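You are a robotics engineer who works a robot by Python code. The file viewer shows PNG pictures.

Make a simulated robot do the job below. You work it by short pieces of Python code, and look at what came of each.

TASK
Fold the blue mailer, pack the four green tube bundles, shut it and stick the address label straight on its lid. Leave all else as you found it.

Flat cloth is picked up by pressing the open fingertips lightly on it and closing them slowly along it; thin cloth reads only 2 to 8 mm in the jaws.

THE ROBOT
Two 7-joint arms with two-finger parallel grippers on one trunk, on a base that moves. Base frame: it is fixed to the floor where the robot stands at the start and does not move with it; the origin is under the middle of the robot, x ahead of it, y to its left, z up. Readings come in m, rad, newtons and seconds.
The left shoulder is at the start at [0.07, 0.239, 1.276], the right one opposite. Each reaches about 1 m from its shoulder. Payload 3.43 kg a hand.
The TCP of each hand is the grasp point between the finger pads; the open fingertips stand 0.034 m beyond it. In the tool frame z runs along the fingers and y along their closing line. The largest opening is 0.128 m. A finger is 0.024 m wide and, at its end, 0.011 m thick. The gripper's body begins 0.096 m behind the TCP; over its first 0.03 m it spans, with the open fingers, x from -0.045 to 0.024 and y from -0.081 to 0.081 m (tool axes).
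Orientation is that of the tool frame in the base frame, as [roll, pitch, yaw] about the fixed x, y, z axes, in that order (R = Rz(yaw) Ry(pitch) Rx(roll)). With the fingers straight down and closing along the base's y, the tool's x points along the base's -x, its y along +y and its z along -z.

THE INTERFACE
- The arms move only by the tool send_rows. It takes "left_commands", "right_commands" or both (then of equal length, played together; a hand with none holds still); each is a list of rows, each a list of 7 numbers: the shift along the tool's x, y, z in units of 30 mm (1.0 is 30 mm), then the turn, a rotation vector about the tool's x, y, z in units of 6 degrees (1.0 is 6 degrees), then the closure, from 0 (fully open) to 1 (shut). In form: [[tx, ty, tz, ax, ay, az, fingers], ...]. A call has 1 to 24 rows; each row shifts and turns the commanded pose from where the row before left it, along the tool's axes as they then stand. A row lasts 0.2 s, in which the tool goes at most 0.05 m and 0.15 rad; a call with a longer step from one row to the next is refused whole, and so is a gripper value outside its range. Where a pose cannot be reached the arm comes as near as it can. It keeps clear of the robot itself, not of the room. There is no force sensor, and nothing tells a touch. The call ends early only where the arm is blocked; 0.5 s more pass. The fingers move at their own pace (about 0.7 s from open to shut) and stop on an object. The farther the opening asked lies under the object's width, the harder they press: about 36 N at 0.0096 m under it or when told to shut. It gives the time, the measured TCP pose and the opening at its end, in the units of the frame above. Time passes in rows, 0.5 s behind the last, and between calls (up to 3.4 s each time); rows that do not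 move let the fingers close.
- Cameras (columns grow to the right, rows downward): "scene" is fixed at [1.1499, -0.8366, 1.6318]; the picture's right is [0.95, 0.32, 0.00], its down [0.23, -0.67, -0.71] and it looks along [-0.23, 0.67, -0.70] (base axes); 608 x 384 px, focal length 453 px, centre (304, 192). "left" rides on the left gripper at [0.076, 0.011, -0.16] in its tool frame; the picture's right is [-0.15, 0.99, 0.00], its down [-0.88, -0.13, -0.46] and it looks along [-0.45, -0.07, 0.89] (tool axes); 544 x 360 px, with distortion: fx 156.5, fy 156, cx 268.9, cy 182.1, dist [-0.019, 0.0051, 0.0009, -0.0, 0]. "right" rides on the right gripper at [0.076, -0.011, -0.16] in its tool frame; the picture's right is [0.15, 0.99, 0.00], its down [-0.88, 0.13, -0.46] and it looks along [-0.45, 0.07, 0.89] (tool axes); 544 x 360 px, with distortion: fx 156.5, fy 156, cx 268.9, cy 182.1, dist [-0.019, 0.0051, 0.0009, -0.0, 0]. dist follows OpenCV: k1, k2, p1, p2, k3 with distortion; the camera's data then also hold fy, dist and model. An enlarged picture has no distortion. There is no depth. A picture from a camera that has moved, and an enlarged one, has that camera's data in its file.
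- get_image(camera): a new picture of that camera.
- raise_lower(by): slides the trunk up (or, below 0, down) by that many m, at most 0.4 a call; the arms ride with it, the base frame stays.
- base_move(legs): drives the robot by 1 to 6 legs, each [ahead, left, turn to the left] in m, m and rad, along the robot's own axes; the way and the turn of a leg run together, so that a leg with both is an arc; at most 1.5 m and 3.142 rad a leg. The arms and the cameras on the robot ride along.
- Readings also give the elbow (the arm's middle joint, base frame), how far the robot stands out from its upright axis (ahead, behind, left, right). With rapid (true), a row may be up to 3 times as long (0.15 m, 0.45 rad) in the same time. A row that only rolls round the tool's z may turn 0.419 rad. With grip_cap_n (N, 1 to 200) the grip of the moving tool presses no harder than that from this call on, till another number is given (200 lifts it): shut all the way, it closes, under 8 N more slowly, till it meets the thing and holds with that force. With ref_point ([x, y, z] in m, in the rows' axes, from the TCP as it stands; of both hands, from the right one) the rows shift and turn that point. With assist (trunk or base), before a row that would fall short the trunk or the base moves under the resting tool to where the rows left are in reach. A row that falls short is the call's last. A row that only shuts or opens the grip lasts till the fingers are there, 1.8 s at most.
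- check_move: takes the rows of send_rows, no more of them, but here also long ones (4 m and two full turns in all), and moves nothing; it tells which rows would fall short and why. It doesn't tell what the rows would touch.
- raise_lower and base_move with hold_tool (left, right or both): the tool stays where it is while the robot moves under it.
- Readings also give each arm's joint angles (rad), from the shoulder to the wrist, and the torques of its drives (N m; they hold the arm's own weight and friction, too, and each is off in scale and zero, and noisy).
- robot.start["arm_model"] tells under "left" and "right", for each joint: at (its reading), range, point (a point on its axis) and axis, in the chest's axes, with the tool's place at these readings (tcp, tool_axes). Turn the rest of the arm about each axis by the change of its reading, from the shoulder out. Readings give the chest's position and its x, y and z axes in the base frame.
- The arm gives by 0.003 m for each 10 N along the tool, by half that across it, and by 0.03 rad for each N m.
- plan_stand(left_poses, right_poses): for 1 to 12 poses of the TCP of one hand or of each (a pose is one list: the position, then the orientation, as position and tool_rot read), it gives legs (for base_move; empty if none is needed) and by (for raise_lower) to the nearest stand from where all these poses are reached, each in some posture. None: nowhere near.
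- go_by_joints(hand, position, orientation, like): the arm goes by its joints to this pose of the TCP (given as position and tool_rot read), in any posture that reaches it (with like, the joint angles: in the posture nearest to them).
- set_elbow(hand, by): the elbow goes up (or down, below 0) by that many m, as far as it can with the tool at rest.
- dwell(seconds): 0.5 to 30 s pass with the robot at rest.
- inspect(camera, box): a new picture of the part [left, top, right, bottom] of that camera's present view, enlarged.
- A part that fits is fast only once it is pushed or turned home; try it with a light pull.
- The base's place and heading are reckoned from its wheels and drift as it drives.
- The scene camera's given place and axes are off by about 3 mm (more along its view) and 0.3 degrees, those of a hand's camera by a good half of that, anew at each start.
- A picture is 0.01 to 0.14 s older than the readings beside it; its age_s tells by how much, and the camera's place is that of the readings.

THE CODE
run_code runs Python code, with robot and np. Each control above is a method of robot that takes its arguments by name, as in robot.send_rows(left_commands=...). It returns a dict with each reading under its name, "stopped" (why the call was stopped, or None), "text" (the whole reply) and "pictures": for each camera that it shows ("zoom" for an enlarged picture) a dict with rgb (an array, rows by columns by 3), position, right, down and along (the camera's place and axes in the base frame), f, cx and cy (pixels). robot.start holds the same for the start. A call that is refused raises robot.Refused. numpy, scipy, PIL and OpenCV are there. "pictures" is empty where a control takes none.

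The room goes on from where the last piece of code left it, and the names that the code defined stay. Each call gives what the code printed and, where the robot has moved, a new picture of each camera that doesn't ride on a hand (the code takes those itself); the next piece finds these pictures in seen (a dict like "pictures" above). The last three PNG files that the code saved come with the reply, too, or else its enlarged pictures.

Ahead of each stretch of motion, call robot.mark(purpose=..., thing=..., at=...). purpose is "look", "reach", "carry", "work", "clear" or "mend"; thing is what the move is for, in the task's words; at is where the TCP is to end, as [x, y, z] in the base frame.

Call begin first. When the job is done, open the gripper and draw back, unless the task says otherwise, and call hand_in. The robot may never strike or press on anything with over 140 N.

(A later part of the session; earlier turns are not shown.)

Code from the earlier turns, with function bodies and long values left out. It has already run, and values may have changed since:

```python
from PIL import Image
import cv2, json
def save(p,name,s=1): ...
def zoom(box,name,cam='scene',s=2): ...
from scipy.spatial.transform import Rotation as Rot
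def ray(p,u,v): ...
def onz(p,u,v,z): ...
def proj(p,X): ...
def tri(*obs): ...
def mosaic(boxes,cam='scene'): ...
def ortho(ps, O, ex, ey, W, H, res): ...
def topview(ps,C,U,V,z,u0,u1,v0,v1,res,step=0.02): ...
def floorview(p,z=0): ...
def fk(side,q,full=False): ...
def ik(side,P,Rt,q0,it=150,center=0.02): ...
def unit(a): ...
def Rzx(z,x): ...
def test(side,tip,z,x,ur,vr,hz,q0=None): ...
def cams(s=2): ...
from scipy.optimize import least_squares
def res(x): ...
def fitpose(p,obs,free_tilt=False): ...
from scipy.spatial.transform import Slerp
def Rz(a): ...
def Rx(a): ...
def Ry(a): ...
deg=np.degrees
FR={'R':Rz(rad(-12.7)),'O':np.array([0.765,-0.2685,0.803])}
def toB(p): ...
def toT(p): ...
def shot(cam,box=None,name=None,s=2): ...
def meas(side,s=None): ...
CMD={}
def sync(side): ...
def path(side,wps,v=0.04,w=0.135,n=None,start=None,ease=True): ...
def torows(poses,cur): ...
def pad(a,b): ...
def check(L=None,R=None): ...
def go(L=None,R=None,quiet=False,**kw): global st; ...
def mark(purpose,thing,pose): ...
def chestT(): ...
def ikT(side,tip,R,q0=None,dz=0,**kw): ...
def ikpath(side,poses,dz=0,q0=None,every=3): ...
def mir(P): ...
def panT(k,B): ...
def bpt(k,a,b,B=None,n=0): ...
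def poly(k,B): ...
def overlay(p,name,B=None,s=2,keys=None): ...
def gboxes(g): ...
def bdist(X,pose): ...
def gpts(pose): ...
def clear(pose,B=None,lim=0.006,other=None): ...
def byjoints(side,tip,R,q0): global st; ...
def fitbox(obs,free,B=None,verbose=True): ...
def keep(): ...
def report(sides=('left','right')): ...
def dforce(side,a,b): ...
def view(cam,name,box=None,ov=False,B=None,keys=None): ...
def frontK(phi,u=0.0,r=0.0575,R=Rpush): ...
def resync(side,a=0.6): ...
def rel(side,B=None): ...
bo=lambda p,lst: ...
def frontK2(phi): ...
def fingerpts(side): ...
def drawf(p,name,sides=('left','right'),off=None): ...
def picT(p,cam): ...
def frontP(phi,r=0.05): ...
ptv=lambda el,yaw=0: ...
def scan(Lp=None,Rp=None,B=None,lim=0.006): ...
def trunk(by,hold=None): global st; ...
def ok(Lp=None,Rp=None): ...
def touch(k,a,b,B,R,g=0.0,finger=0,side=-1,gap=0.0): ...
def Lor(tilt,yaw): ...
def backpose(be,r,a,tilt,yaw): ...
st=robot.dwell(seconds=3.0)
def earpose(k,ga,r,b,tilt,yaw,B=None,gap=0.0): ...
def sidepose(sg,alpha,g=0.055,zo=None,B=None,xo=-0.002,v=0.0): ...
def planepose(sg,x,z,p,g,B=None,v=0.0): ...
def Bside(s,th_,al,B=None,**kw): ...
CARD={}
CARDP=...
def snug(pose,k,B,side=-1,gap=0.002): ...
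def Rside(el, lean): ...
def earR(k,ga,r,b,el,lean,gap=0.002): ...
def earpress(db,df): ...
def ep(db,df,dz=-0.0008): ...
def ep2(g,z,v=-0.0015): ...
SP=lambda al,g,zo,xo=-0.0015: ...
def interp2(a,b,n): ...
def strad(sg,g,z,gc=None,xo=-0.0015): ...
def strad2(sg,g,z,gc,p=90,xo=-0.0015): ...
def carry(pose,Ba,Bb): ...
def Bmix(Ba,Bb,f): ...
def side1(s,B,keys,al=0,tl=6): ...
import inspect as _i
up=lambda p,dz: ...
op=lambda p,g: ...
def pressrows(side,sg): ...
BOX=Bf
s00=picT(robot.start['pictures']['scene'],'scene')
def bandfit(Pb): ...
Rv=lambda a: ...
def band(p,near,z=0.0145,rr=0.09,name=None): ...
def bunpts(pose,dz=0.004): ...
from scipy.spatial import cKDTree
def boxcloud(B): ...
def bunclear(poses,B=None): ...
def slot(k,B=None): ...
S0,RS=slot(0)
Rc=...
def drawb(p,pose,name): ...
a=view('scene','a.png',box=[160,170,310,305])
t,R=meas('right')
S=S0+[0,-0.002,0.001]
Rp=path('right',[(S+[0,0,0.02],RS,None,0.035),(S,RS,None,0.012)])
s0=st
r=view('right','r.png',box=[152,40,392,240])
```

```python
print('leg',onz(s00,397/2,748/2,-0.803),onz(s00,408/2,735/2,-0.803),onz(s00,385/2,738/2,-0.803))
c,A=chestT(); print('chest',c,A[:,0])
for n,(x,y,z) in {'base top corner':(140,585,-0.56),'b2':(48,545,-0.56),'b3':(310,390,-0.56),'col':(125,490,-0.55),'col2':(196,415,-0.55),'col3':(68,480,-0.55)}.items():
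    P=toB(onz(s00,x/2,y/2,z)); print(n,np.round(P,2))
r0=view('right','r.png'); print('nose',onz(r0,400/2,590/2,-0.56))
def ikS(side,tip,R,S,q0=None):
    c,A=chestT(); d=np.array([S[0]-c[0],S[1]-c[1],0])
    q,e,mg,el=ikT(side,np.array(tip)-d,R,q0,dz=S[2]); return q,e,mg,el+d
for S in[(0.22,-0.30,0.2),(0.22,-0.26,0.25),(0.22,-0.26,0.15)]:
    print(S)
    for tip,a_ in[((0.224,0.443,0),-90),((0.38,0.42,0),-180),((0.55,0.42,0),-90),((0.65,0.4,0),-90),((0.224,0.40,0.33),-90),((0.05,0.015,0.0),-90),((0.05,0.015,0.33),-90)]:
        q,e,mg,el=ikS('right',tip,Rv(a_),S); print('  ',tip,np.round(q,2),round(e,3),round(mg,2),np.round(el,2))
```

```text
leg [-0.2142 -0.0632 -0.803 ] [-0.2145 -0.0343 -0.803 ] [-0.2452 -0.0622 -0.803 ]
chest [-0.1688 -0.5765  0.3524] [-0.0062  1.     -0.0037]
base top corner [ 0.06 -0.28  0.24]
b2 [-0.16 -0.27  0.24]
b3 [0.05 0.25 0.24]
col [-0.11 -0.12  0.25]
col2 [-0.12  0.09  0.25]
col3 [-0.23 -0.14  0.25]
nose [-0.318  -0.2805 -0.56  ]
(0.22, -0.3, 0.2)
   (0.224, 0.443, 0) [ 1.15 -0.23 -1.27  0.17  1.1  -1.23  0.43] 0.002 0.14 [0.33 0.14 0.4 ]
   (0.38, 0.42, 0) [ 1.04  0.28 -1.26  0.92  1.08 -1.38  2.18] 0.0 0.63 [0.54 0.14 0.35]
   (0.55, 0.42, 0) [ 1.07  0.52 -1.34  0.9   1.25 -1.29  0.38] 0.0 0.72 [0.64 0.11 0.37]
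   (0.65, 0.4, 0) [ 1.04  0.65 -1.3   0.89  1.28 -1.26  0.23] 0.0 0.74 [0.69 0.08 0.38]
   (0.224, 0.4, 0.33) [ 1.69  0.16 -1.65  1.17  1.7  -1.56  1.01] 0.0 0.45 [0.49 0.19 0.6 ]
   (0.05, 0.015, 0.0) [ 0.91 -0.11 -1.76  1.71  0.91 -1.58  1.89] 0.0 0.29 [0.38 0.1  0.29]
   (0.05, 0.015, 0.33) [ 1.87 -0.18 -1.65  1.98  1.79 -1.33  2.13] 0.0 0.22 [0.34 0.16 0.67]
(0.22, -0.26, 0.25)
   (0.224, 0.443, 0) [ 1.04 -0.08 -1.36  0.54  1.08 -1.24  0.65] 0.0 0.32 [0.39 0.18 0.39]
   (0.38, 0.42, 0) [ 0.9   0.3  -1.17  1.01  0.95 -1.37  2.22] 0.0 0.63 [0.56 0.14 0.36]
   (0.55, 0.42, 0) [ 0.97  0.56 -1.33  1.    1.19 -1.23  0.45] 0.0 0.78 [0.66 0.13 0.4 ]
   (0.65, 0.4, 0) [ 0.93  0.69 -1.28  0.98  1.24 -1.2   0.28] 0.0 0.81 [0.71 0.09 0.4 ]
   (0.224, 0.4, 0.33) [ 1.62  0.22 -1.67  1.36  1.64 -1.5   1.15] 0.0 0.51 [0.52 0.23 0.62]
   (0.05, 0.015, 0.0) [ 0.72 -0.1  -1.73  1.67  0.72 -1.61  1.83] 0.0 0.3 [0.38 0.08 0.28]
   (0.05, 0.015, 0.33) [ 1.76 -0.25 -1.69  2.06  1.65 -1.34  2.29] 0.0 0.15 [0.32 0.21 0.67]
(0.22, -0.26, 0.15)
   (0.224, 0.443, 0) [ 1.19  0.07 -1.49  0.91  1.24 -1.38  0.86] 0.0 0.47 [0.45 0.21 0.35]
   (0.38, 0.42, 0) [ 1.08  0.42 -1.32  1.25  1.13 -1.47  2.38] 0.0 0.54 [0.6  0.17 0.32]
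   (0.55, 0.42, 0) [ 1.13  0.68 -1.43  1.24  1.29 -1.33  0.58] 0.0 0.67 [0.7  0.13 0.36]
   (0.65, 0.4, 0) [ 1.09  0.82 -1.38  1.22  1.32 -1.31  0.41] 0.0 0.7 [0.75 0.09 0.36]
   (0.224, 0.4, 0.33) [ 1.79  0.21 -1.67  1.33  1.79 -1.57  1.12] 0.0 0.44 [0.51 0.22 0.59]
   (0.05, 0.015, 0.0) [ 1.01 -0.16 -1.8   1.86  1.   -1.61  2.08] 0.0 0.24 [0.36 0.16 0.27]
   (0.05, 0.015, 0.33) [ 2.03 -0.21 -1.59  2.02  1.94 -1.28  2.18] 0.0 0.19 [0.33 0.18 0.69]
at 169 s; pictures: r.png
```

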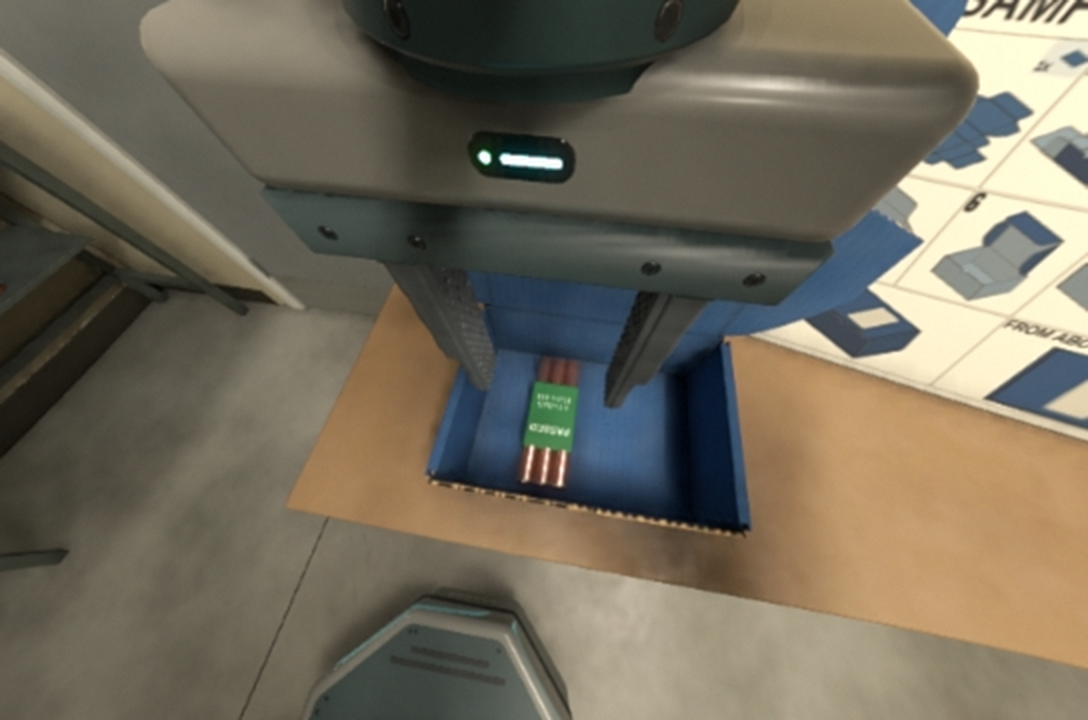

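```python
robot.mark(purpose='reach',thing='green tube bundles behind the card',at=[float(x) for x in toB(np.array([0.349,0.36,0.444]))])
trunk(0.28)
pre=dict(st); preT={s:meas(s) for s in('left','right')}; preC={s:list(CMD[s]) for s in CMD}
st=robot.base_move(legs=[[0.352,-0.37,0.0]]); print(st['text'])
report()
```

```text
left tip [-563.  -148.8  400.3] dev [-3.   1.2  0.3] rot [-0.08  0.31 -0.19] w 0.0296 q [ 1.57  1.31 -1.44  2.26  1.65 -1.68  1.21] el [-0.82 -0.37  0.64]
right tip [-20.6   3.5 408.7] dev [-1.3 -1.4 -1.8] rot [ 0.12 -0.43  0.19] w 0.0748 q [ 1.52  0.6  -1.36  1.84  1.57 -1.76  1.24] el [ 0.28 -0.14  0.62]
t 173.1 chest z 1.4326 None {}
t: 176.9
left_position: [0.6177, -0.0316, 1.2364]
left_tool_rot: [3.137, 0.001, -1.532]
left_grip_width: 0.0296
left_joint angles: [1.576, 1.312, -1.44, 2.267, 1.655, -1.677, 1.211]
left_joint torques: [12.34, 0.19, 6.25, 1.63, -0.45, 0.26, -0.15]
left_elbow: [0.3242, -0.1958, 1.4387]
right_position: [1.1804, 0.0012, 1.2461]
right_tool_rot: [-3.134, 0.002, -1.781]
right_grip_width: 0.0748
right_joint angles: [1.524, 0.597, -1.361, 1.843, 1.576, -1.761, 1.241]
right_joint torques: [22.79, -0.06, 9.8, -1.12, -0.01, -0.13, -0.08]
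right_elbow: [1.4499, -0.2025, 1.4228]
trunk travel left (down, up): [-0.913, 0.027]
robot x, y, heading: [0.9083, -0.5365, 1.356]
stands out: [0.634, 0.299, 0.721, 0.526]
chest position: [0.911, -0.5338, 1.4317]
chest axes: [[0.2105, 0.9776, -0.0033], [-0.9776, 0.2105, -0.0012], [-0.0005, 0.0035, 1.0]]
left tip [-195.9  198.7  399.4] dev [364.1 348.7  -0.6] rot [-0.01  0.27 -0.08] w 0.0296 q [ 1.58  1.31 -1.44  2.27  1.66 -1.68  1.21] el [-0.45 -0.03  0.64]
right tip [346.2 354.5 409.1] dev [365.5 349.6  -1.4] rot [ 0.12 -0.43  0.48] w 0.0748 q [ 1.52  0.6  -1.36  1.84  1.58 -1.76  1.24] el [0.65 0.21 0.62]
t 176.9 chest z 1.4317 None {}
at 177 s; pictures: scene
```

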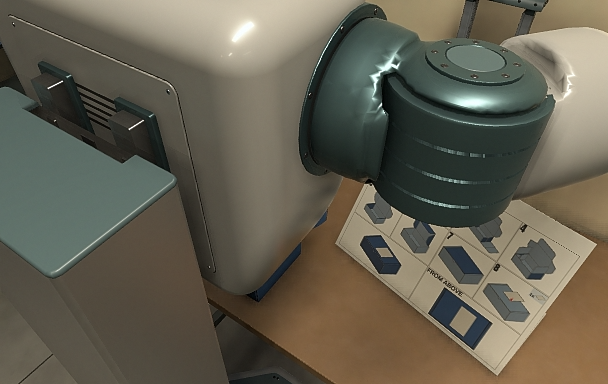

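```python
for s in CMD:
    t,R=meas(s); CMD[s]=[t,R,CMD[s][2]]
r=view('right','r.png'); l=view('left','l.png')
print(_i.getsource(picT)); print(FR); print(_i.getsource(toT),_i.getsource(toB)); print(CARD)
```

```text
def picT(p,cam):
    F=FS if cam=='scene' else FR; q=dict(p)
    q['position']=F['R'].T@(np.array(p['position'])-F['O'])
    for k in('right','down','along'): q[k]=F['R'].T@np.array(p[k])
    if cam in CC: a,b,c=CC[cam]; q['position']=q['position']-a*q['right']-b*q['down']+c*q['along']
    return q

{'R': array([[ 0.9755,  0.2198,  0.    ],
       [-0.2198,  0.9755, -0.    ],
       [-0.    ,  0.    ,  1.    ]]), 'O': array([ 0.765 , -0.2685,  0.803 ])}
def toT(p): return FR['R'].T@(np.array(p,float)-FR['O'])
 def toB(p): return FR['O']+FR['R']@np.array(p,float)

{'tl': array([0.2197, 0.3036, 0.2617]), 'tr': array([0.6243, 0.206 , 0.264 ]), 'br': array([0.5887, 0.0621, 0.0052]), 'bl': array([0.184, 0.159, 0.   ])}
at 177 s; pictures: r.png, l.png
```

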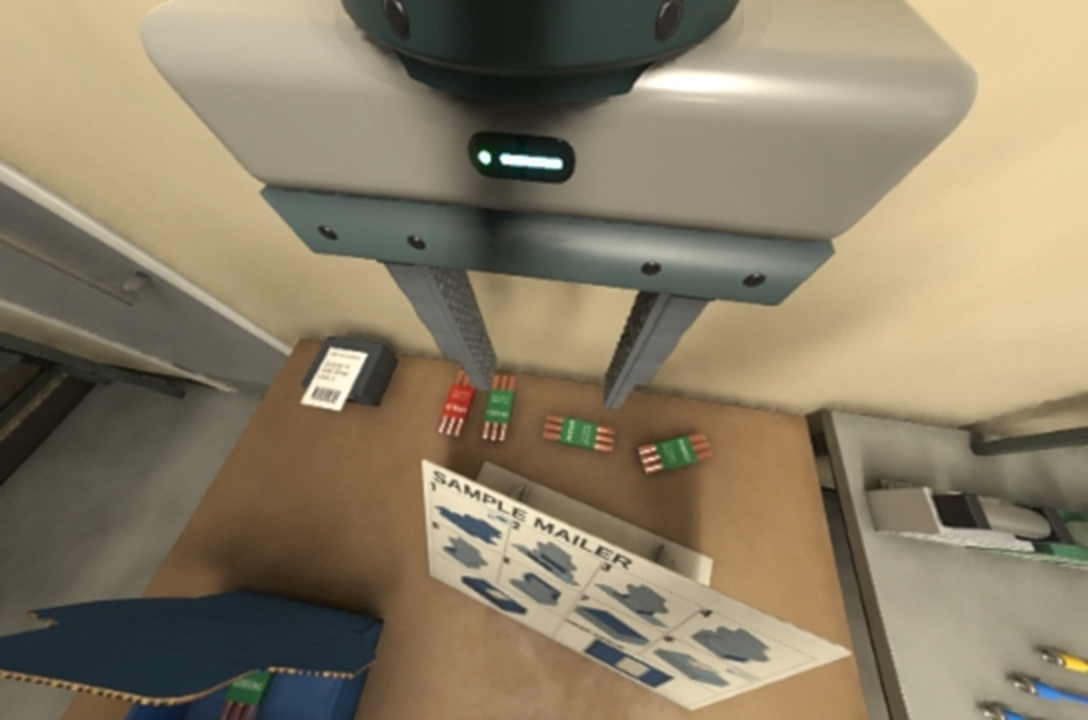

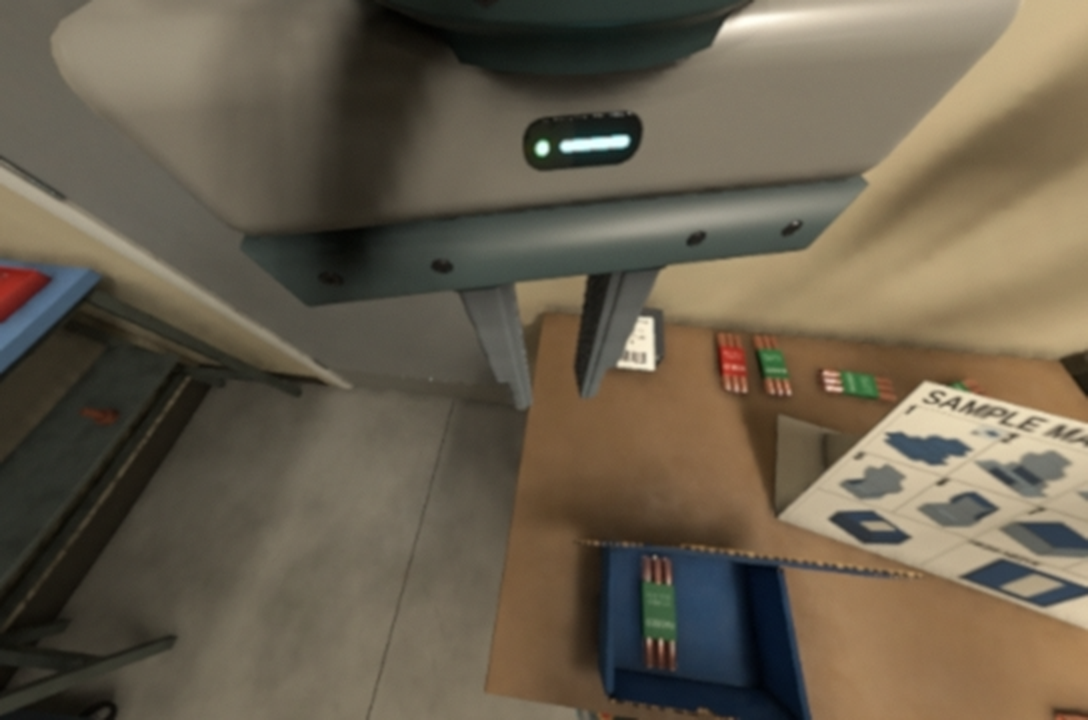

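```python
r1=view('right','a.png',box=[110,0,345,140]); l1=view('left','b.png',box=[75,0,315,125]); r2=view('right','c.png',box=[175,105,335,195])
```

```text
at 177 s; pictures: a.png, b.png, c.png
```

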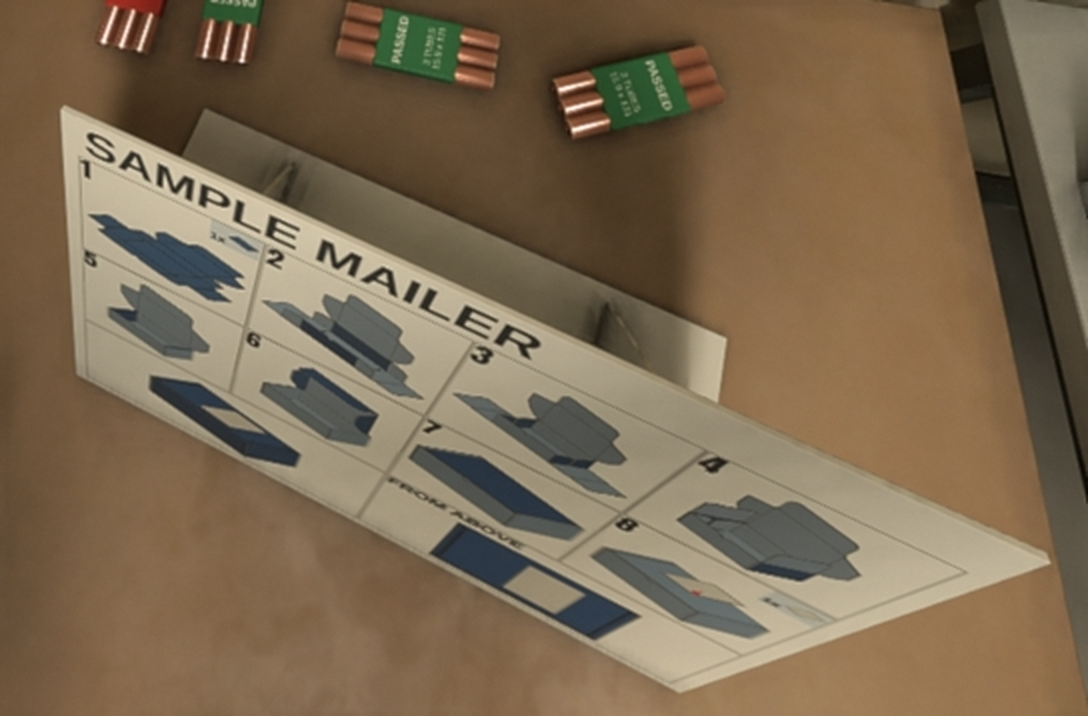

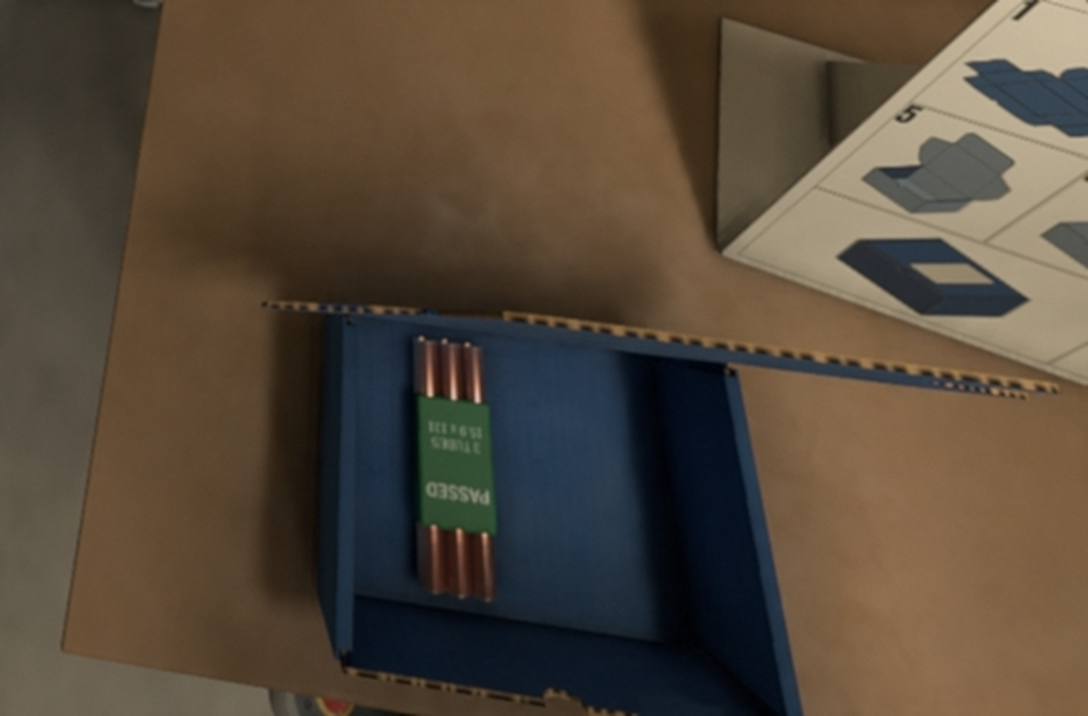

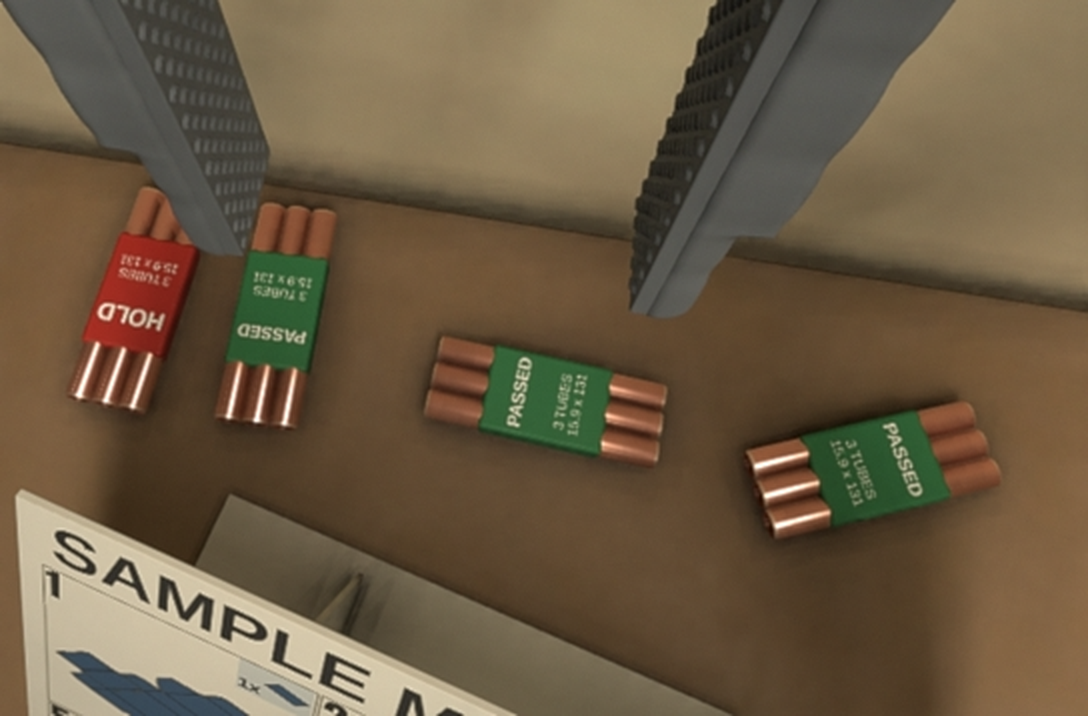

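```python
def refit(obs,apply=True):
    """obs: (picture, true point in T, U, V); finds X_seen = Rz(a) X + d and mends FR"""
    def res(x): return np.concatenate([proj(p,Rz(x[2])@np.array(X)+[x[0],x[1],0])[0]-np.array([U,V])/2 for p,X,U,V in obs])
    o=least_squares(res,[0,0,0]); x=o.x
    print('shift',np.round(x[:2]*1000,1),'turn',round(deg(x[2]),2),'res',np.round(np.linalg.norm(o.fun.reshape(-1,2),axis=1),1))
    if apply:
        FR['O']=FR['O']+FR['R']@np.array([x[0],x[1],0]); FR['R']=FR['R']@Rz(x[2])
        for s in CMD: CMD[s]=[Rz(-x[2])@(CMD[s][0]-[x[0],x[1],0]),Rz(-x[2])@CMD[s][1],CMD[s][2]]
    return x
ob=[(r1,CARD['tl'],62,109),(r1,CARD['tr'],1048,563),(r1,CARD['br'],678,690),(r1,CARD['bl'],77,374),(l1,CARD['bl'],721,252),(l1,[-0.254,-0.111,-0.002],62,650),
(l1,[-0.0167,0.0155,0.0165],457,465),(l1,bpt('front',-115,-154),343,670),(l1,bpt('back',115,153),733,371)]
x=refit(ob,False)
```

```text
shift [ 2.7 -0.8] turn 0.43 res [3.3 2.6 2.6 1.8 2.9 6.5 3.8 3.5 9.5]
at 177 s; pictures: none, as the robot has not moved
```

```python
overlay(l1,'b.png',BOX)
for p,X,U,V in ob: print(np.round(X,3),np.round((onz(p,U/2,V/2,X[2])-X)*1000,1))
print(tri((r1,77/2,374/2),(l1,721/2,252/2)),tri((r,422/2,461/2),(l,925/2,381/2)),tri((r1,207/2,109/2),(l1,724/2,17/2)))
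```

```text
[0.22  0.304 0.262] [3.1 1.9 0. ]
[0.624 0.206 0.264] [1.2 5.3 0. ]
[0.589 0.062 0.005] [4.4 5.6 0. ]
[0.184 0.159 0.   ] [4.  0.9 0. ]
[0.184 0.159 0.   ] [ 5.1 -0.6  0. ]
[-0.254 -0.111 -0.002] [-2.9  0.6 -0. ]
[-0.017  0.016  0.016] [-1.2 -4.  -0. ]
[-0.099 -0.067  0.077] [-0.4 -2.3  0. ]
[0.13  0.097 0.076] [ 3.1 -9.  -0. ]
(array([0.1884, 0.1592, 0.0007]), [0.0009, 0.0009]) (array([0.2217, 0.3051, 0.2609]), [0.0003, 0.0003]) (array([ 0.2329,  0.3462, -0.0029]), [0.0004, 0.0004])
at 177 s; pictures: b.png
```

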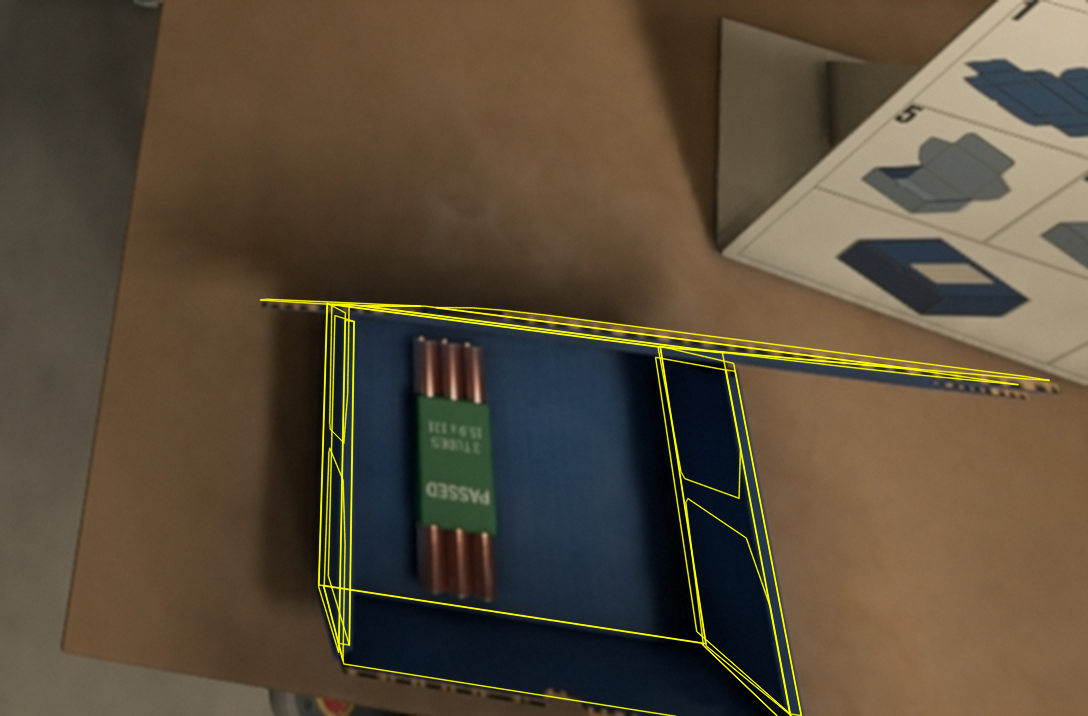

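```python
BOX['c']=np.array([0.0157,0.012,0.0])
GB=[band(r2,n) for n in[(0.224,0.443),(0.38,0.42),(0.55,0.42)]]
for g in GB: print(g)
red=np.array([onz(r2,x/2,y/2,0.014) for x,y in[(119,233),(200,248),(164,357),(84,340)]]); print('red',red)
print('table back',onz(r2,400/2,208/2,-0.002),onz(r2,1000/2,297/2,-0.002), 'foot',onz(r1,207/2,109/2,0),onz(r1,726/2,338/2,0))
print('right edge',onz(r1,940/2,10/2,0),onz(r1,1080/2,690/2,0))
def armclear(side,q,cloud):
    c,A=chestT(); P=c+fk(side,q,True)[2]@A.T
    def seg(a,b): 
        t=np.clip((cloud-a)@(b-a)/((b-a)@(b-a)),0,1); return np.linalg.norm(cloud-a-t[:,None]*(b-a),axis=1).min()
    return round(min(seg(P[1],P[3])-0.075,seg(P[3],P[5])-0.06,np.linalg.norm(cloud-P[3],axis=1).min()-0.085)*1000)
c,A=chestT(); print(c+fk('right',st['right_joint angles'],True)[2]@A.T)
for (cc,an,_),xa in zip(GB,[-180,-180,-180]):
    for xa in(an-180,an-360,an):
        q,e,mg,el=ikT('right',[*cc,0.002],Rv(xa)); print(round(xa),np.round(q,2),round(e,4),round(mg,2),np.round(el,2),armclear('right',q,CARDP),{k:round(v*1000) for k,v in bdist(CARDP,[np.array([*cc,0.002]),Rv(xa),0.07]).items() if v<0.08})
```

```text
(array([0.237 , 0.4488]), np.float64(91.84760285899337), array([0.0678, 0.0486]))
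(array([0.396 , 0.4216]), np.float64(176.51673316657232), array([0.0679, 0.0496]))
(array([0.5765, 0.414 ]), np.float64(21.476790117336314), array([0.0486, 0.068 ]))
red [[0.1317 0.4805 0.014 ]
 [0.182  0.4789 0.014 ]
 [0.1792 0.4117 0.014 ]
 [0.1315 0.414  0.014 ]]
table back [ 0.2932  0.53   -0.002 ] [ 0.6595  0.5302 -0.002 ] foot [0.2334 0.3462 0.    ] [0.638  0.2521 0.    ]
right edge [0.8418 0.5266 0.    ] [0.8347 0.1032 0.    ]
[[ 0.3621 -0.1598  0.6295]
 [ 0.4382 -0.159   0.6296]
 [ 0.5095 -0.0522  0.6248]
 [ 0.6491  0.2152  0.6196]
 [ 0.5588  0.2792  0.6398]
 [ 0.3451  0.3495  0.6819]
 [ 0.3456  0.3499  0.6269]]
-88 [ 0.98  0.06 -1.39  0.78  1.05 -1.25  0.72] 0.0 0.47 [0.43 0.2  0.39] 25 {'cam': 63}
-268 [ 0.75 -0.4   0.62  0.8  -0.76 -1.38  3.  ] 0.1006 0.0 [0.29 0.13 0.35] -14 {}
92 [ 0.75 -0.4   0.62  0.8  -0.76 -1.38  3.  ] 0.1006 0.0 [0.29 0.13 0.35] -14 {}
-3 [ 0.94  0.43 -1.41  1.13  1.1  -1.23 -0.77] 0.0 0.78 [0.59 0.17 0.4 ] 29 {}
-183 [ 0.79  0.38 -1.07  1.13  0.87 -1.39  2.26] 0.0 0.62 [0.57 0.14 0.35] -2 {}
177 [ 0.79  0.38 -1.07  1.13  0.87 -1.39  2.26] 0.0 0.62 [0.57 0.14 0.35] -2 {}
-159 [ 0.87  0.67 -1.26  1.09  1.15 -1.2   1.62] 0.0 0.81 [0.68 0.12 0.41] 32 {}
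-339 [ 0.91  0.68 -1.35  1.09  1.2  -1.16 -1.5 ] 0.0 0.85 [0.68 0.13 0.42] 39 {}
21 [ 0.91  0.68 -1.35  1.09  1.2  -1.16 -1.5 ] 0.0 0.85 [0.68 0.13 0.42] 39 {}
at 177 s; pictures: none, as the robot has not moved
```

```python
def wallgap(p): return round((0.53-gpts(p)[:,1].max())*1000)
def audit(poses,side='right',every=2,held=False):
    q=None; T1=cKDTree(boxcloud(BOX)); BC=boxcloud(BOX)
    for i,p in enumerate(poses):
        q,e,mg,el=ikT(side,p[0],p[1],q,it=25,center=0.01)
        if i%every==0 or i==len(poses)-1:
            print(i,np.round(p[0],3),'mg',round(mg,2),round(e,3),'el',np.round(el,2),'arm-card',armclear(side,q,CARDP),'arm-box',armclear(side,q,BC),'hand-card',round(min(bdist(CARDP,p).values())*1000),'hand-box',round(min(bdist(BC,p).values())*1000),'wall',wallgap(p),bunclear([p])[0] if held else '')
cc,an,_=GB[1]; G=np.array([*cc,0.002]); RG=Rv(an-180)
Rp=path('right',[(np.array([0.385,0.405,0.30]),Rv(-50),0.072),(G+[0,-0.003,0.14],RG,0.072)],v=0.048,w=0.14)
print(len(Rp),ok(None,Rp)); audit(Rp)
S1,RS=slot(1)
def tobox(G,RG,S,RS,start=None):
    a0=deg(np.arctan2(RG[1,0],RG[0,0])); sl=Slerp([0,1],Rot.from_matrix([RG,RS])); Rm=lambda f:sl(f).as_matrix()
    return path('right',[(G+[0,-0.002,0.05],RG,None,0.035),(G+[-0.01,-0.02,0.24],Rm(.2),None),(np.array([(G[0]+0.2)/2,0.245,0.325]),Rm(.55),None),(np.array([0.165,0.045,0.295]),Rm(.9),None),(np.array([S[0]+0.02,S[1]-0.008,0.20]),RS,None),(np.array([S[0],S[1]-0.002,0.105]),RS,None,0.04)],v=0.048,w=0.14,start=start)
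Rc=tobox(G,RG,S1,RS,start=[G,RG,0.036]); print(len(Rc),ok(None,Rp[-1:]+[[G,RG,0.036]]+Rc[::2])); audit(Rc,held=True)
```

```text
12 True
0 [0.351 0.361 0.399] mg 0.31 0.0 el [0.65 0.21 0.63] arm-card 276 arm-box 455 hand-card 149 hand-box 324 wall 115 
2 [0.37  0.386 0.358] mg 0.41 0.0 el [0.66 0.21 0.62] arm-card 271 arm-box 447 hand-card 123 hand-box 334 wall 80 
4 [0.383 0.402 0.313] mg 0.5 0.0 el [0.66 0.21 0.61] arm-card 255 arm-box 436 hand-card 103 hand-box 330 wall 56 
6 [0.389 0.41  0.264] mg 0.57 0.0 el [0.66 0.21 0.58] arm-card 232 arm-box 418 hand-card 95 hand-box 326 wall 38 
8 [0.394 0.416 0.212] mg 0.64 0.0 el [0.65 0.21 0.55] arm-card 202 arm-box 399 hand-card 95 hand-box 323 wall 28 
10 [0.396 0.418 0.156] mg 0.71 0.0 el [0.64 0.21 0.52] arm-card 159 arm-box 382 hand-card 73 hand-box 305 wall 27 
11 [0.396 0.419 0.142] mg 0.72 0.0 el [0.64 0.2  0.51] arm-card 148 arm-box 375 hand-card 68 hand-box 302 wall 29 
right hand would fall short: row 13, 14, 15 (row 13: the arm would meet the robot's body; short by 0.019 m and 0.017 rad; another posture of the arm reaches the last pose; with assist the robot looks for a place from which the rows are in reach)
25 False
0 [0.396 0.421 0.015] mg 0.85 0.0 el [0.59 0.19 0.44] arm-card 57 arm-box 326 hand-card 90 hand-box 294 wall 26 (350, 219)
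2 [0.396 0.418 0.081] mg 0.76 0.0 el [0.62 0.19 0.47] arm-card 98 arm-box 347 hand-card 68 hand-box 291 wall 28 (334, 187)
4 [0.392 0.412 0.169] mg 0.62 0.0 el [0.64 0.2  0.51] arm-card 157 arm-box 380 hand-card 74 hand-box 302 wall 32 (328, 144)
6 [0.386 0.402 0.241] mg 0.52 0.0 el [0.66 0.2  0.55] arm-card 196 arm-box 399 hand-card 99 hand-box 325 wall 42 (327, 101)
8 [0.362 0.357 0.288] mg 0.47 0.0 el [0.66 0.2  0.57] arm-card 223 arm-box 384 hand-card 59 hand-box 293 wall 88 (296, 45)
10 [0.319 0.281 0.32 ] mg 0.44 0.0 el [0.65 0.21 0.6 ] arm-card 245 arm-box 344 hand-card 58 hand-box 227 wall 171 (227, 53)
12 [0.278 0.21  0.324] mg 0.28 0.0 el [0.62 0.23 0.61] arm-card 256 arm-box 302 hand-card 78 hand-box 168 wall 250 (166, 60)
14 [0.236 0.134 0.317] mg 0.14 0.0 el [0.55 0.26 0.61] arm-card 260 arm-box 264 hand-card 144 hand-box 100 wall 330 (101, 107)
16 [0.191 0.068 0.304] mg 0.09 0.0 el [0.46 0.27 0.6 ] arm-card 254 arm-box 237 hand-card 205 hand-box 62 wall 401 (43, 163)
18 [0.138 0.03  0.279] mg 0.16 0.0 el [0.38 0.26 0.58] arm-card 232 arm-box 210 hand-card 238 hand-box 68 wall 444 (14, 194)
20 [0.08  0.008 0.218] mg 0.21 0.0 el [0.32 0.24 0.52] arm-card 173 arm-box 149 hand-card 244 hand-box 76 wall 471 (30, 203)
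22 [0.057 0.007 0.156] mg 0.2 0.0 el [0.32 0.22 0.46] arm-card 118 arm-box 89 hand-card 224 hand-box 55 wall 473 (26, 186)
24 [0.051 0.012 0.105] mg 0.24 0.0 el [0.33 0.19 0.41] arm-card 79 arm-box 45 hand-card 200 hand-box 46 wall 468 (18, 165)
at 177 s; pictures: scene
```

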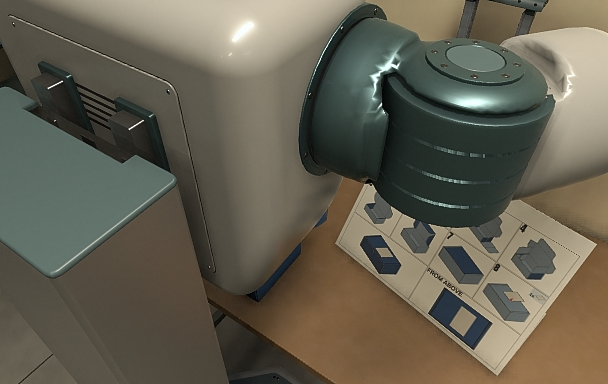

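```python
def probe(side,wps):
    t=robot.check_move(**{side+'_commands':torows([[np.array(w[0],float),w[1],0.04] for w in wps],CMD[side])})['text']
    return 'ok' if 'every row' in t else t[28:130]
for u in(0.05,-0.02):
  for v in(0.012,0.03,0.05):
    for xa in(-90,):
        print(u,v,probe('right',[((0.2,0.2,0.35),Rv(xa))]+[((u,v+0.06,0.33),Rv(xa))]+[((u,v,z),Rv(xa)) for z in(0.3,0.2,0.1,0.02)]))
for z in(0.3,0.2,0.1,0.05,0.0):
    print(z,[probe('right',[((0.2,0.2,0.35),Rv(-90)),((0.05,0.15,0.3),Rv(-90)),((0.05,0.15,z),Rv(-90)),((u,0.012,z),Rv(-90))])[-70:] for u in(0.05,-0.02)])
```

```text
0.05 0.012  row 4, 5, 6 (row 4: the arm would meet the robot's body; short by 0.078 m and 0.0 rad; another postur
0.05 0.03 ok
0.05 0.05 ok
-0.02 0.012 ok
-0.02 0.03 ok
-0.02 0.05 ok
0.3 ['ok', 'ok']
0.2 ['ok', 'ok']
0.1 ['ok', 'ok']
0.05 ['ok', 'ok']
0.0 ['ok', 'ok']
at 177 s; pictures: scene
```

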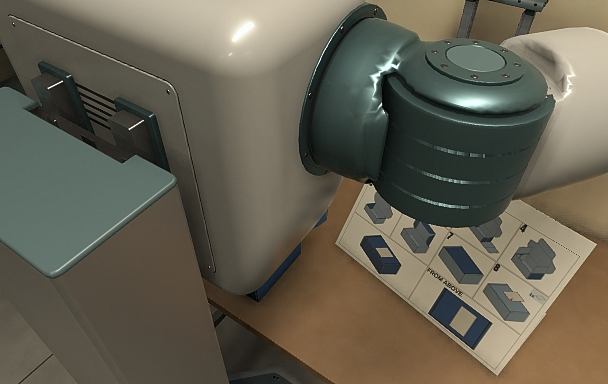

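```python
def tobox(G,RG,S,RS,start=None,dv=0.012,zt=0.105):
    sl=Slerp([0,1],Rot.from_matrix([RG,RS])); Rm=lambda f:sl(f).as_matrix()
    return path('right',[(G+[0,-0.002,0.05],RG,None,0.035),(G+[-0.008,-0.015,0.245],Rm(.2),None),(np.array([(G[0]+0.16)/2,0.25,0.335]),Rm(.6),None),(np.array([S[0]+0.05,0.085,0.335]),RS,None),(np.array([S[0]+0.012,S[1]+dv,0.27]),RS,None),(np.array([S[0]+0.002,S[1]+dv*0.7,0.18]),RS,None),(np.array([S[0],S[1],zt]),RS,None,0.04)],v=0.048,w=0.14,start=start)
def okseq(poses,side='right'):
    t=robot.check_move(**{side+'_commands':torows(poses,CMD[side])})['text']; return 'ok' if 'every row' in t else t[:200]
for k in(1,2,3):
    S,RS=slot(k); Rc=tobox(G,RG,S,RS,start=[G,RG,0.036])
    print(k,len(Rc),okseq([Rp[-1],[G,RG,0.036]]+Rc[3:12:3]+Rc[12:]+[[S,RS,0.036]]),bunclear(Rc)[8:])
```

```text
1 26 ok [(309, 58), (276, 44), (238, 58), (204, 67), (174, 69), (135, 73), (94, 90), (60, 115), (41, 146), (36, 176), (32, 203), (5, 221), (15, 222), (14, 208), (13, 193), (13, 180), (15, 169), (16, 164)]
2 27 ok [(304, 53), (269, 45), (232, 60), (198, 68), (168, 69), (127, 74), (85, 91), (50, 119), (36, 151), (36, 185), (36, 215), (34, 242), (7, 262), (15, 266), (15, 256), (13, 243), (13, 232), (15, 222), (16, 218)]
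3 26 ok [(309, 58), (276, 44), (238, 58), (204, 67), (174, 69), (135, 73), (94, 90), (60, 115), (41, 146), (36, 176), (32, 203), (5, 221), (15, 222), (14, 208), (13, 193), (13, 180), (15, 169), (16, 164)]
at 177 s; pictures: scene
```

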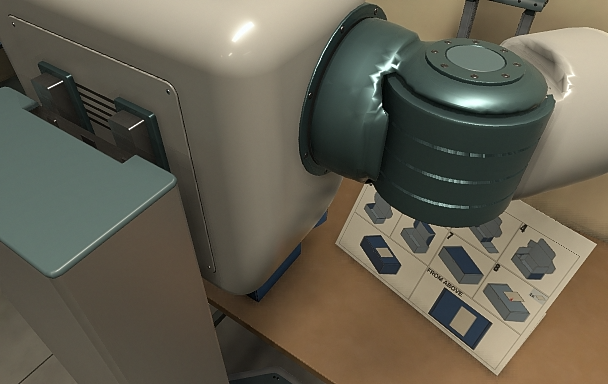

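```python
mark('reach','green tube bundle',[G,RG])
go(R=Rp,quiet=True); report(('right',))
r=view('right','r.png',box=[152,40,392,240]); print(band(r,G)); print(armclear('right',st['right_joint angles'],CARDP))
def tobox(G,RG,S,RS,start=None,dv=0.011,zt=0.105):
    sl=Slerp([0,1],Rot.from_matrix([RG,RS])); Rm=lambda f:sl(f).as_matrix()
    return path('right',[(G+[0,-0.002,0.05],RG,None,0.035),(G+[-0.008,-0.015,0.245],Rm(.2),None),(np.array([(G[0]+0.16)/2,0.25,0.335]),Rm(.6),None),(np.array([S[0]+0.055,0.085,0.343]),RS,None),(np.array([S[0]+0.018,S[1]+dv+0.004,0.315]),RS,None,0.04),(np.array([S[0]+0.002,S[1]+dv*0.8,0.20]),RS,None),(np.array([S[0],S[1],zt]),RS,None,0.045)],v=0.048,w=0.14,start=start)
S,RS=slot(1); Rc=tobox(G,RG,S,RS,start=[G,RG,0.036])
print(len(Rc),okseq([[G,RG,0.036]]+Rc[3:12:3]+Rc[12:]+[[S,RS,0.036]]),bunclear(Rc)[8:])
```

```text
right tip [397.5 418.5 142.9] dev [ 1.5 -0.1  0.9] rot [ 0.04  0.23 -0.26] w 0.0725 q [ 1.22  0.58 -1.58  1.48  1.29 -1.34 -0.56] el [0.64 0.2  0.5 ]
t 180.6 chest z 1.4315 None {"right joints allow a turn about the tool's z of": [3.665, -2.443]}
(array([0.3943, 0.4239]), np.float64(176.7845154301277), array([0.0663, 0.0476]))
144
27 ok [(312, 61), (280, 41), (243, 54), (208, 65), (180, 70), (144, 74), (105, 90), (72, 113), (51, 142), (44, 172), (44, 201), (33, 228), (21, 238), (16, 229), (15, 213), (13, 197), (14, 183), (15, 170), (16, 164)]
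at 181 s; pictures: scene, r.png
```

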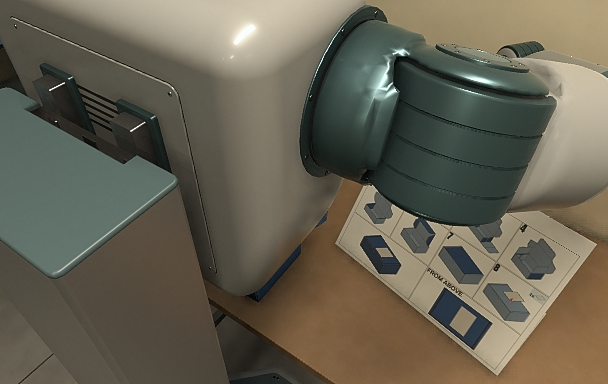

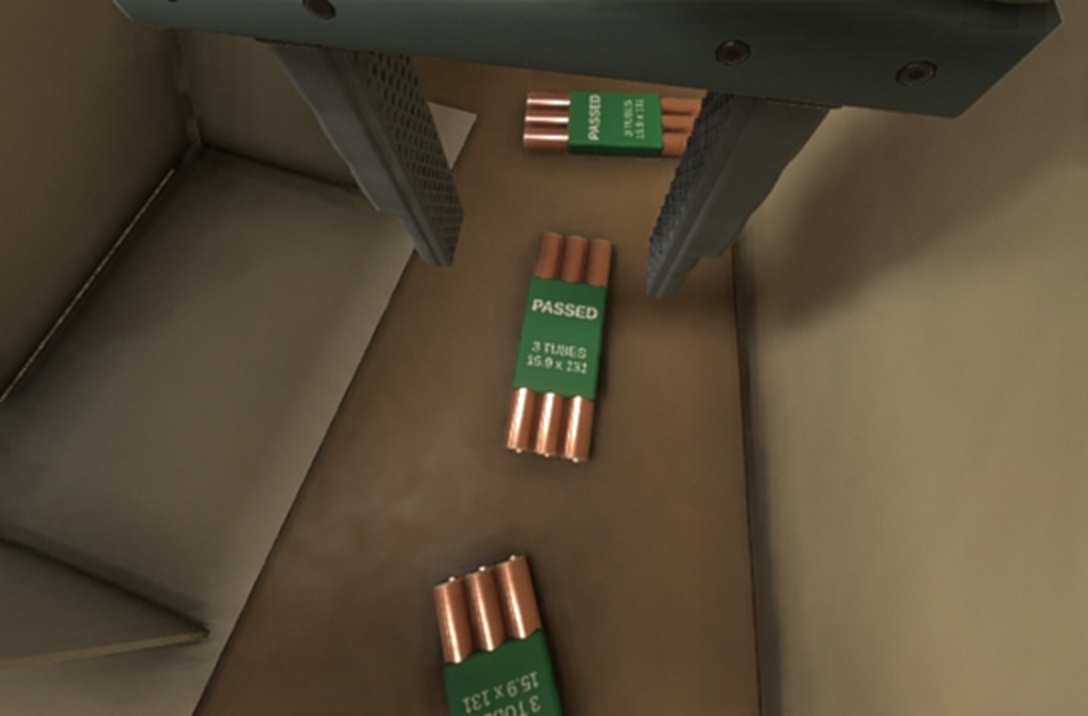

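```python
G=np.array([0.3935,0.4235,0.002]); RG=Rv(-3.3)
Rp=path('right',[(G+[0,0,0.04],RG,0.072,0.045),(G,RG,0.068,0.025)])
go(R=Rp+[[G,RG,0.036]],quiet=True); report(('right',)); print(armclear('right',st['right_joint angles'],CARDP))
if 0.045<st['right_grip_width']<0.052:
    S,RS=slot(1); S=S+[0,-0.001,0.001]; Rc=tobox(G,RG,S,RS)
    mark('carry','green tube bundle',[S,RS])
    go(R=Rc,quiet=True); report(('right',))
r=view('right','r.png',box=[132,20,412,240],ov=True,keys=['base','front','topR','topL','back']); print(band(r,(-0.017,0.012),z=0.0165))
```

```text
right tip [393.9 425.3   2.3] dev [0.4 1.8 0.3] rot [-0.04 -0.06 -0.33] w 0.0482 q [ 1.04  0.44 -1.61  1.14  1.22 -1.14 -0.71] el [0.59 0.19 0.43]
t 182.4 chest z 1.4311 None {"right joints allow a turn about the tool's z of": [4.538, -2.269]}
47
right tip [ 50.3  13.2 105.9] dev [-0.4  0.1  0.9] rot [-0.17  0.26  0.25] w 0.048 q [ 1.07 -0.18 -1.96  1.94  1.   -1.5   2.24] el [0.33 0.2  0.42]
t 189.1 chest z 1.4318 None {"right joints allow a turn about the tool's z of": [1.222, -5.411]}
(array([0.017 , 0.0404]), np.float64(90.0), array([0.1228, 0.1108]))
at 189 s; pictures: scene, r.png
```

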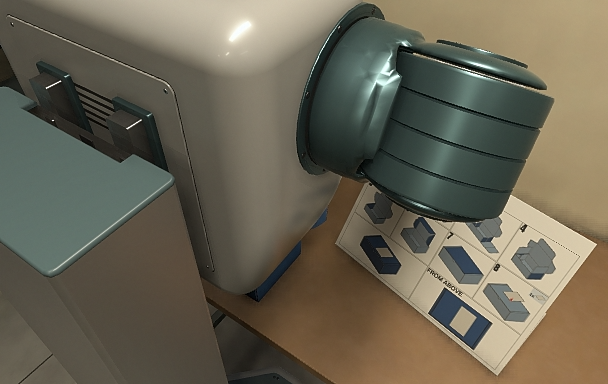

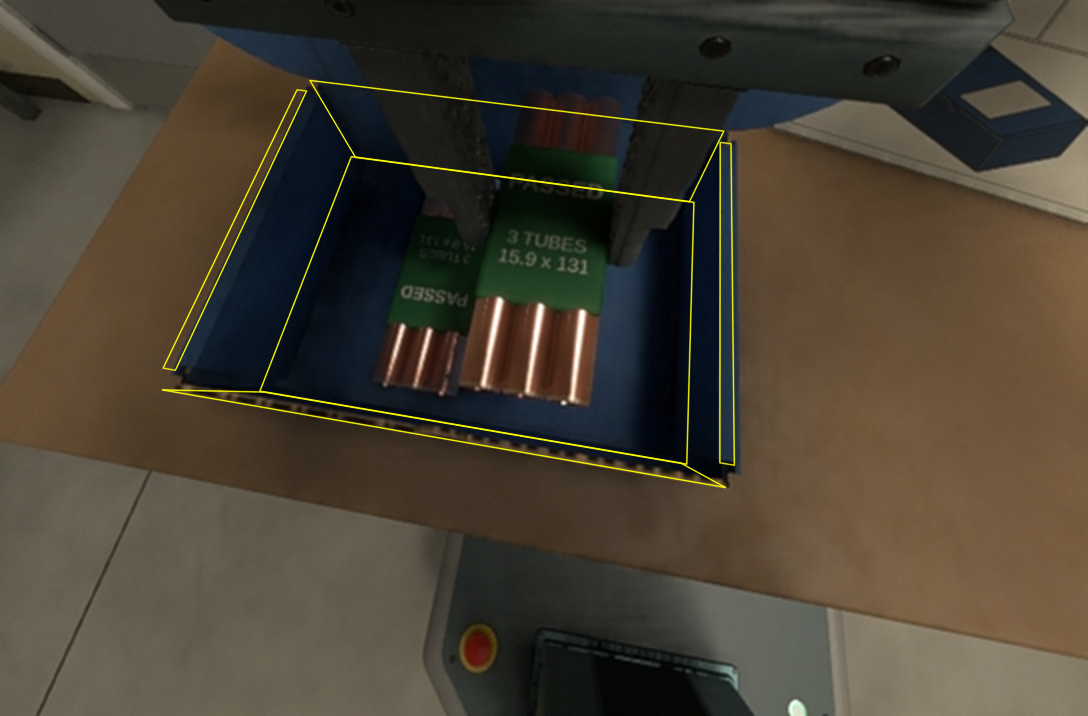

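```python
BOX=fitbox([(r,'front',-115,-154,173,386),(r,'front',115,-154,726,480),(r,'back',115,153,728,133),(r,'owR',196.5,77,736,143)],['u','v','yaw'],BOX)
S,RS=slot(1); S=S+[0,-0.001,0.001]
Rp=path('right',[(S+[0,0,0.02],RS,None,0.035),(S,RS,None,0.012)]); audit(Rp,every=1,held=True)
l=view('left','l.png',box=[0,0,300,200])
```

```text
{'u': 17.7, 'v': 13.8, 'yaw': -0.2} res [2.5 3.1 1.5 3.3]
0 [0.051 0.014 0.082] mg 0.25 0.0 el [0.34 0.19 0.39] arm-card 71 arm-box 30 hand-card 188 hand-box 44 wall 466 (16, 154)
1 [0.052 0.014 0.045] mg 0.28 0.0 el [0.35 0.17 0.36] arm-card 59 arm-box 10 hand-card 174 hand-box 41 wall 465 (13, 139)
2 [0.053 0.015 0.022] mg 0.3 0.0 el [0.36 0.15 0.34] arm-card 57 arm-box 5 hand-card 169 hand-box 39 wall 465 (11, 133)
3 [0.053 0.015 0.008] mg 0.31 0.0 el [0.36 0.14 0.33] arm-card 59 arm-box 6 hand-card 168 hand-box 38 wall 465 (10, 132)
4 [0.053 0.015 0.005] mg 0.32 0.0 el [0.37 0.13 0.32] arm-card 61 arm-box 8 hand-card 167 hand-box 38 wall 465 (10, 132)
at 189 s; pictures: l.png
```

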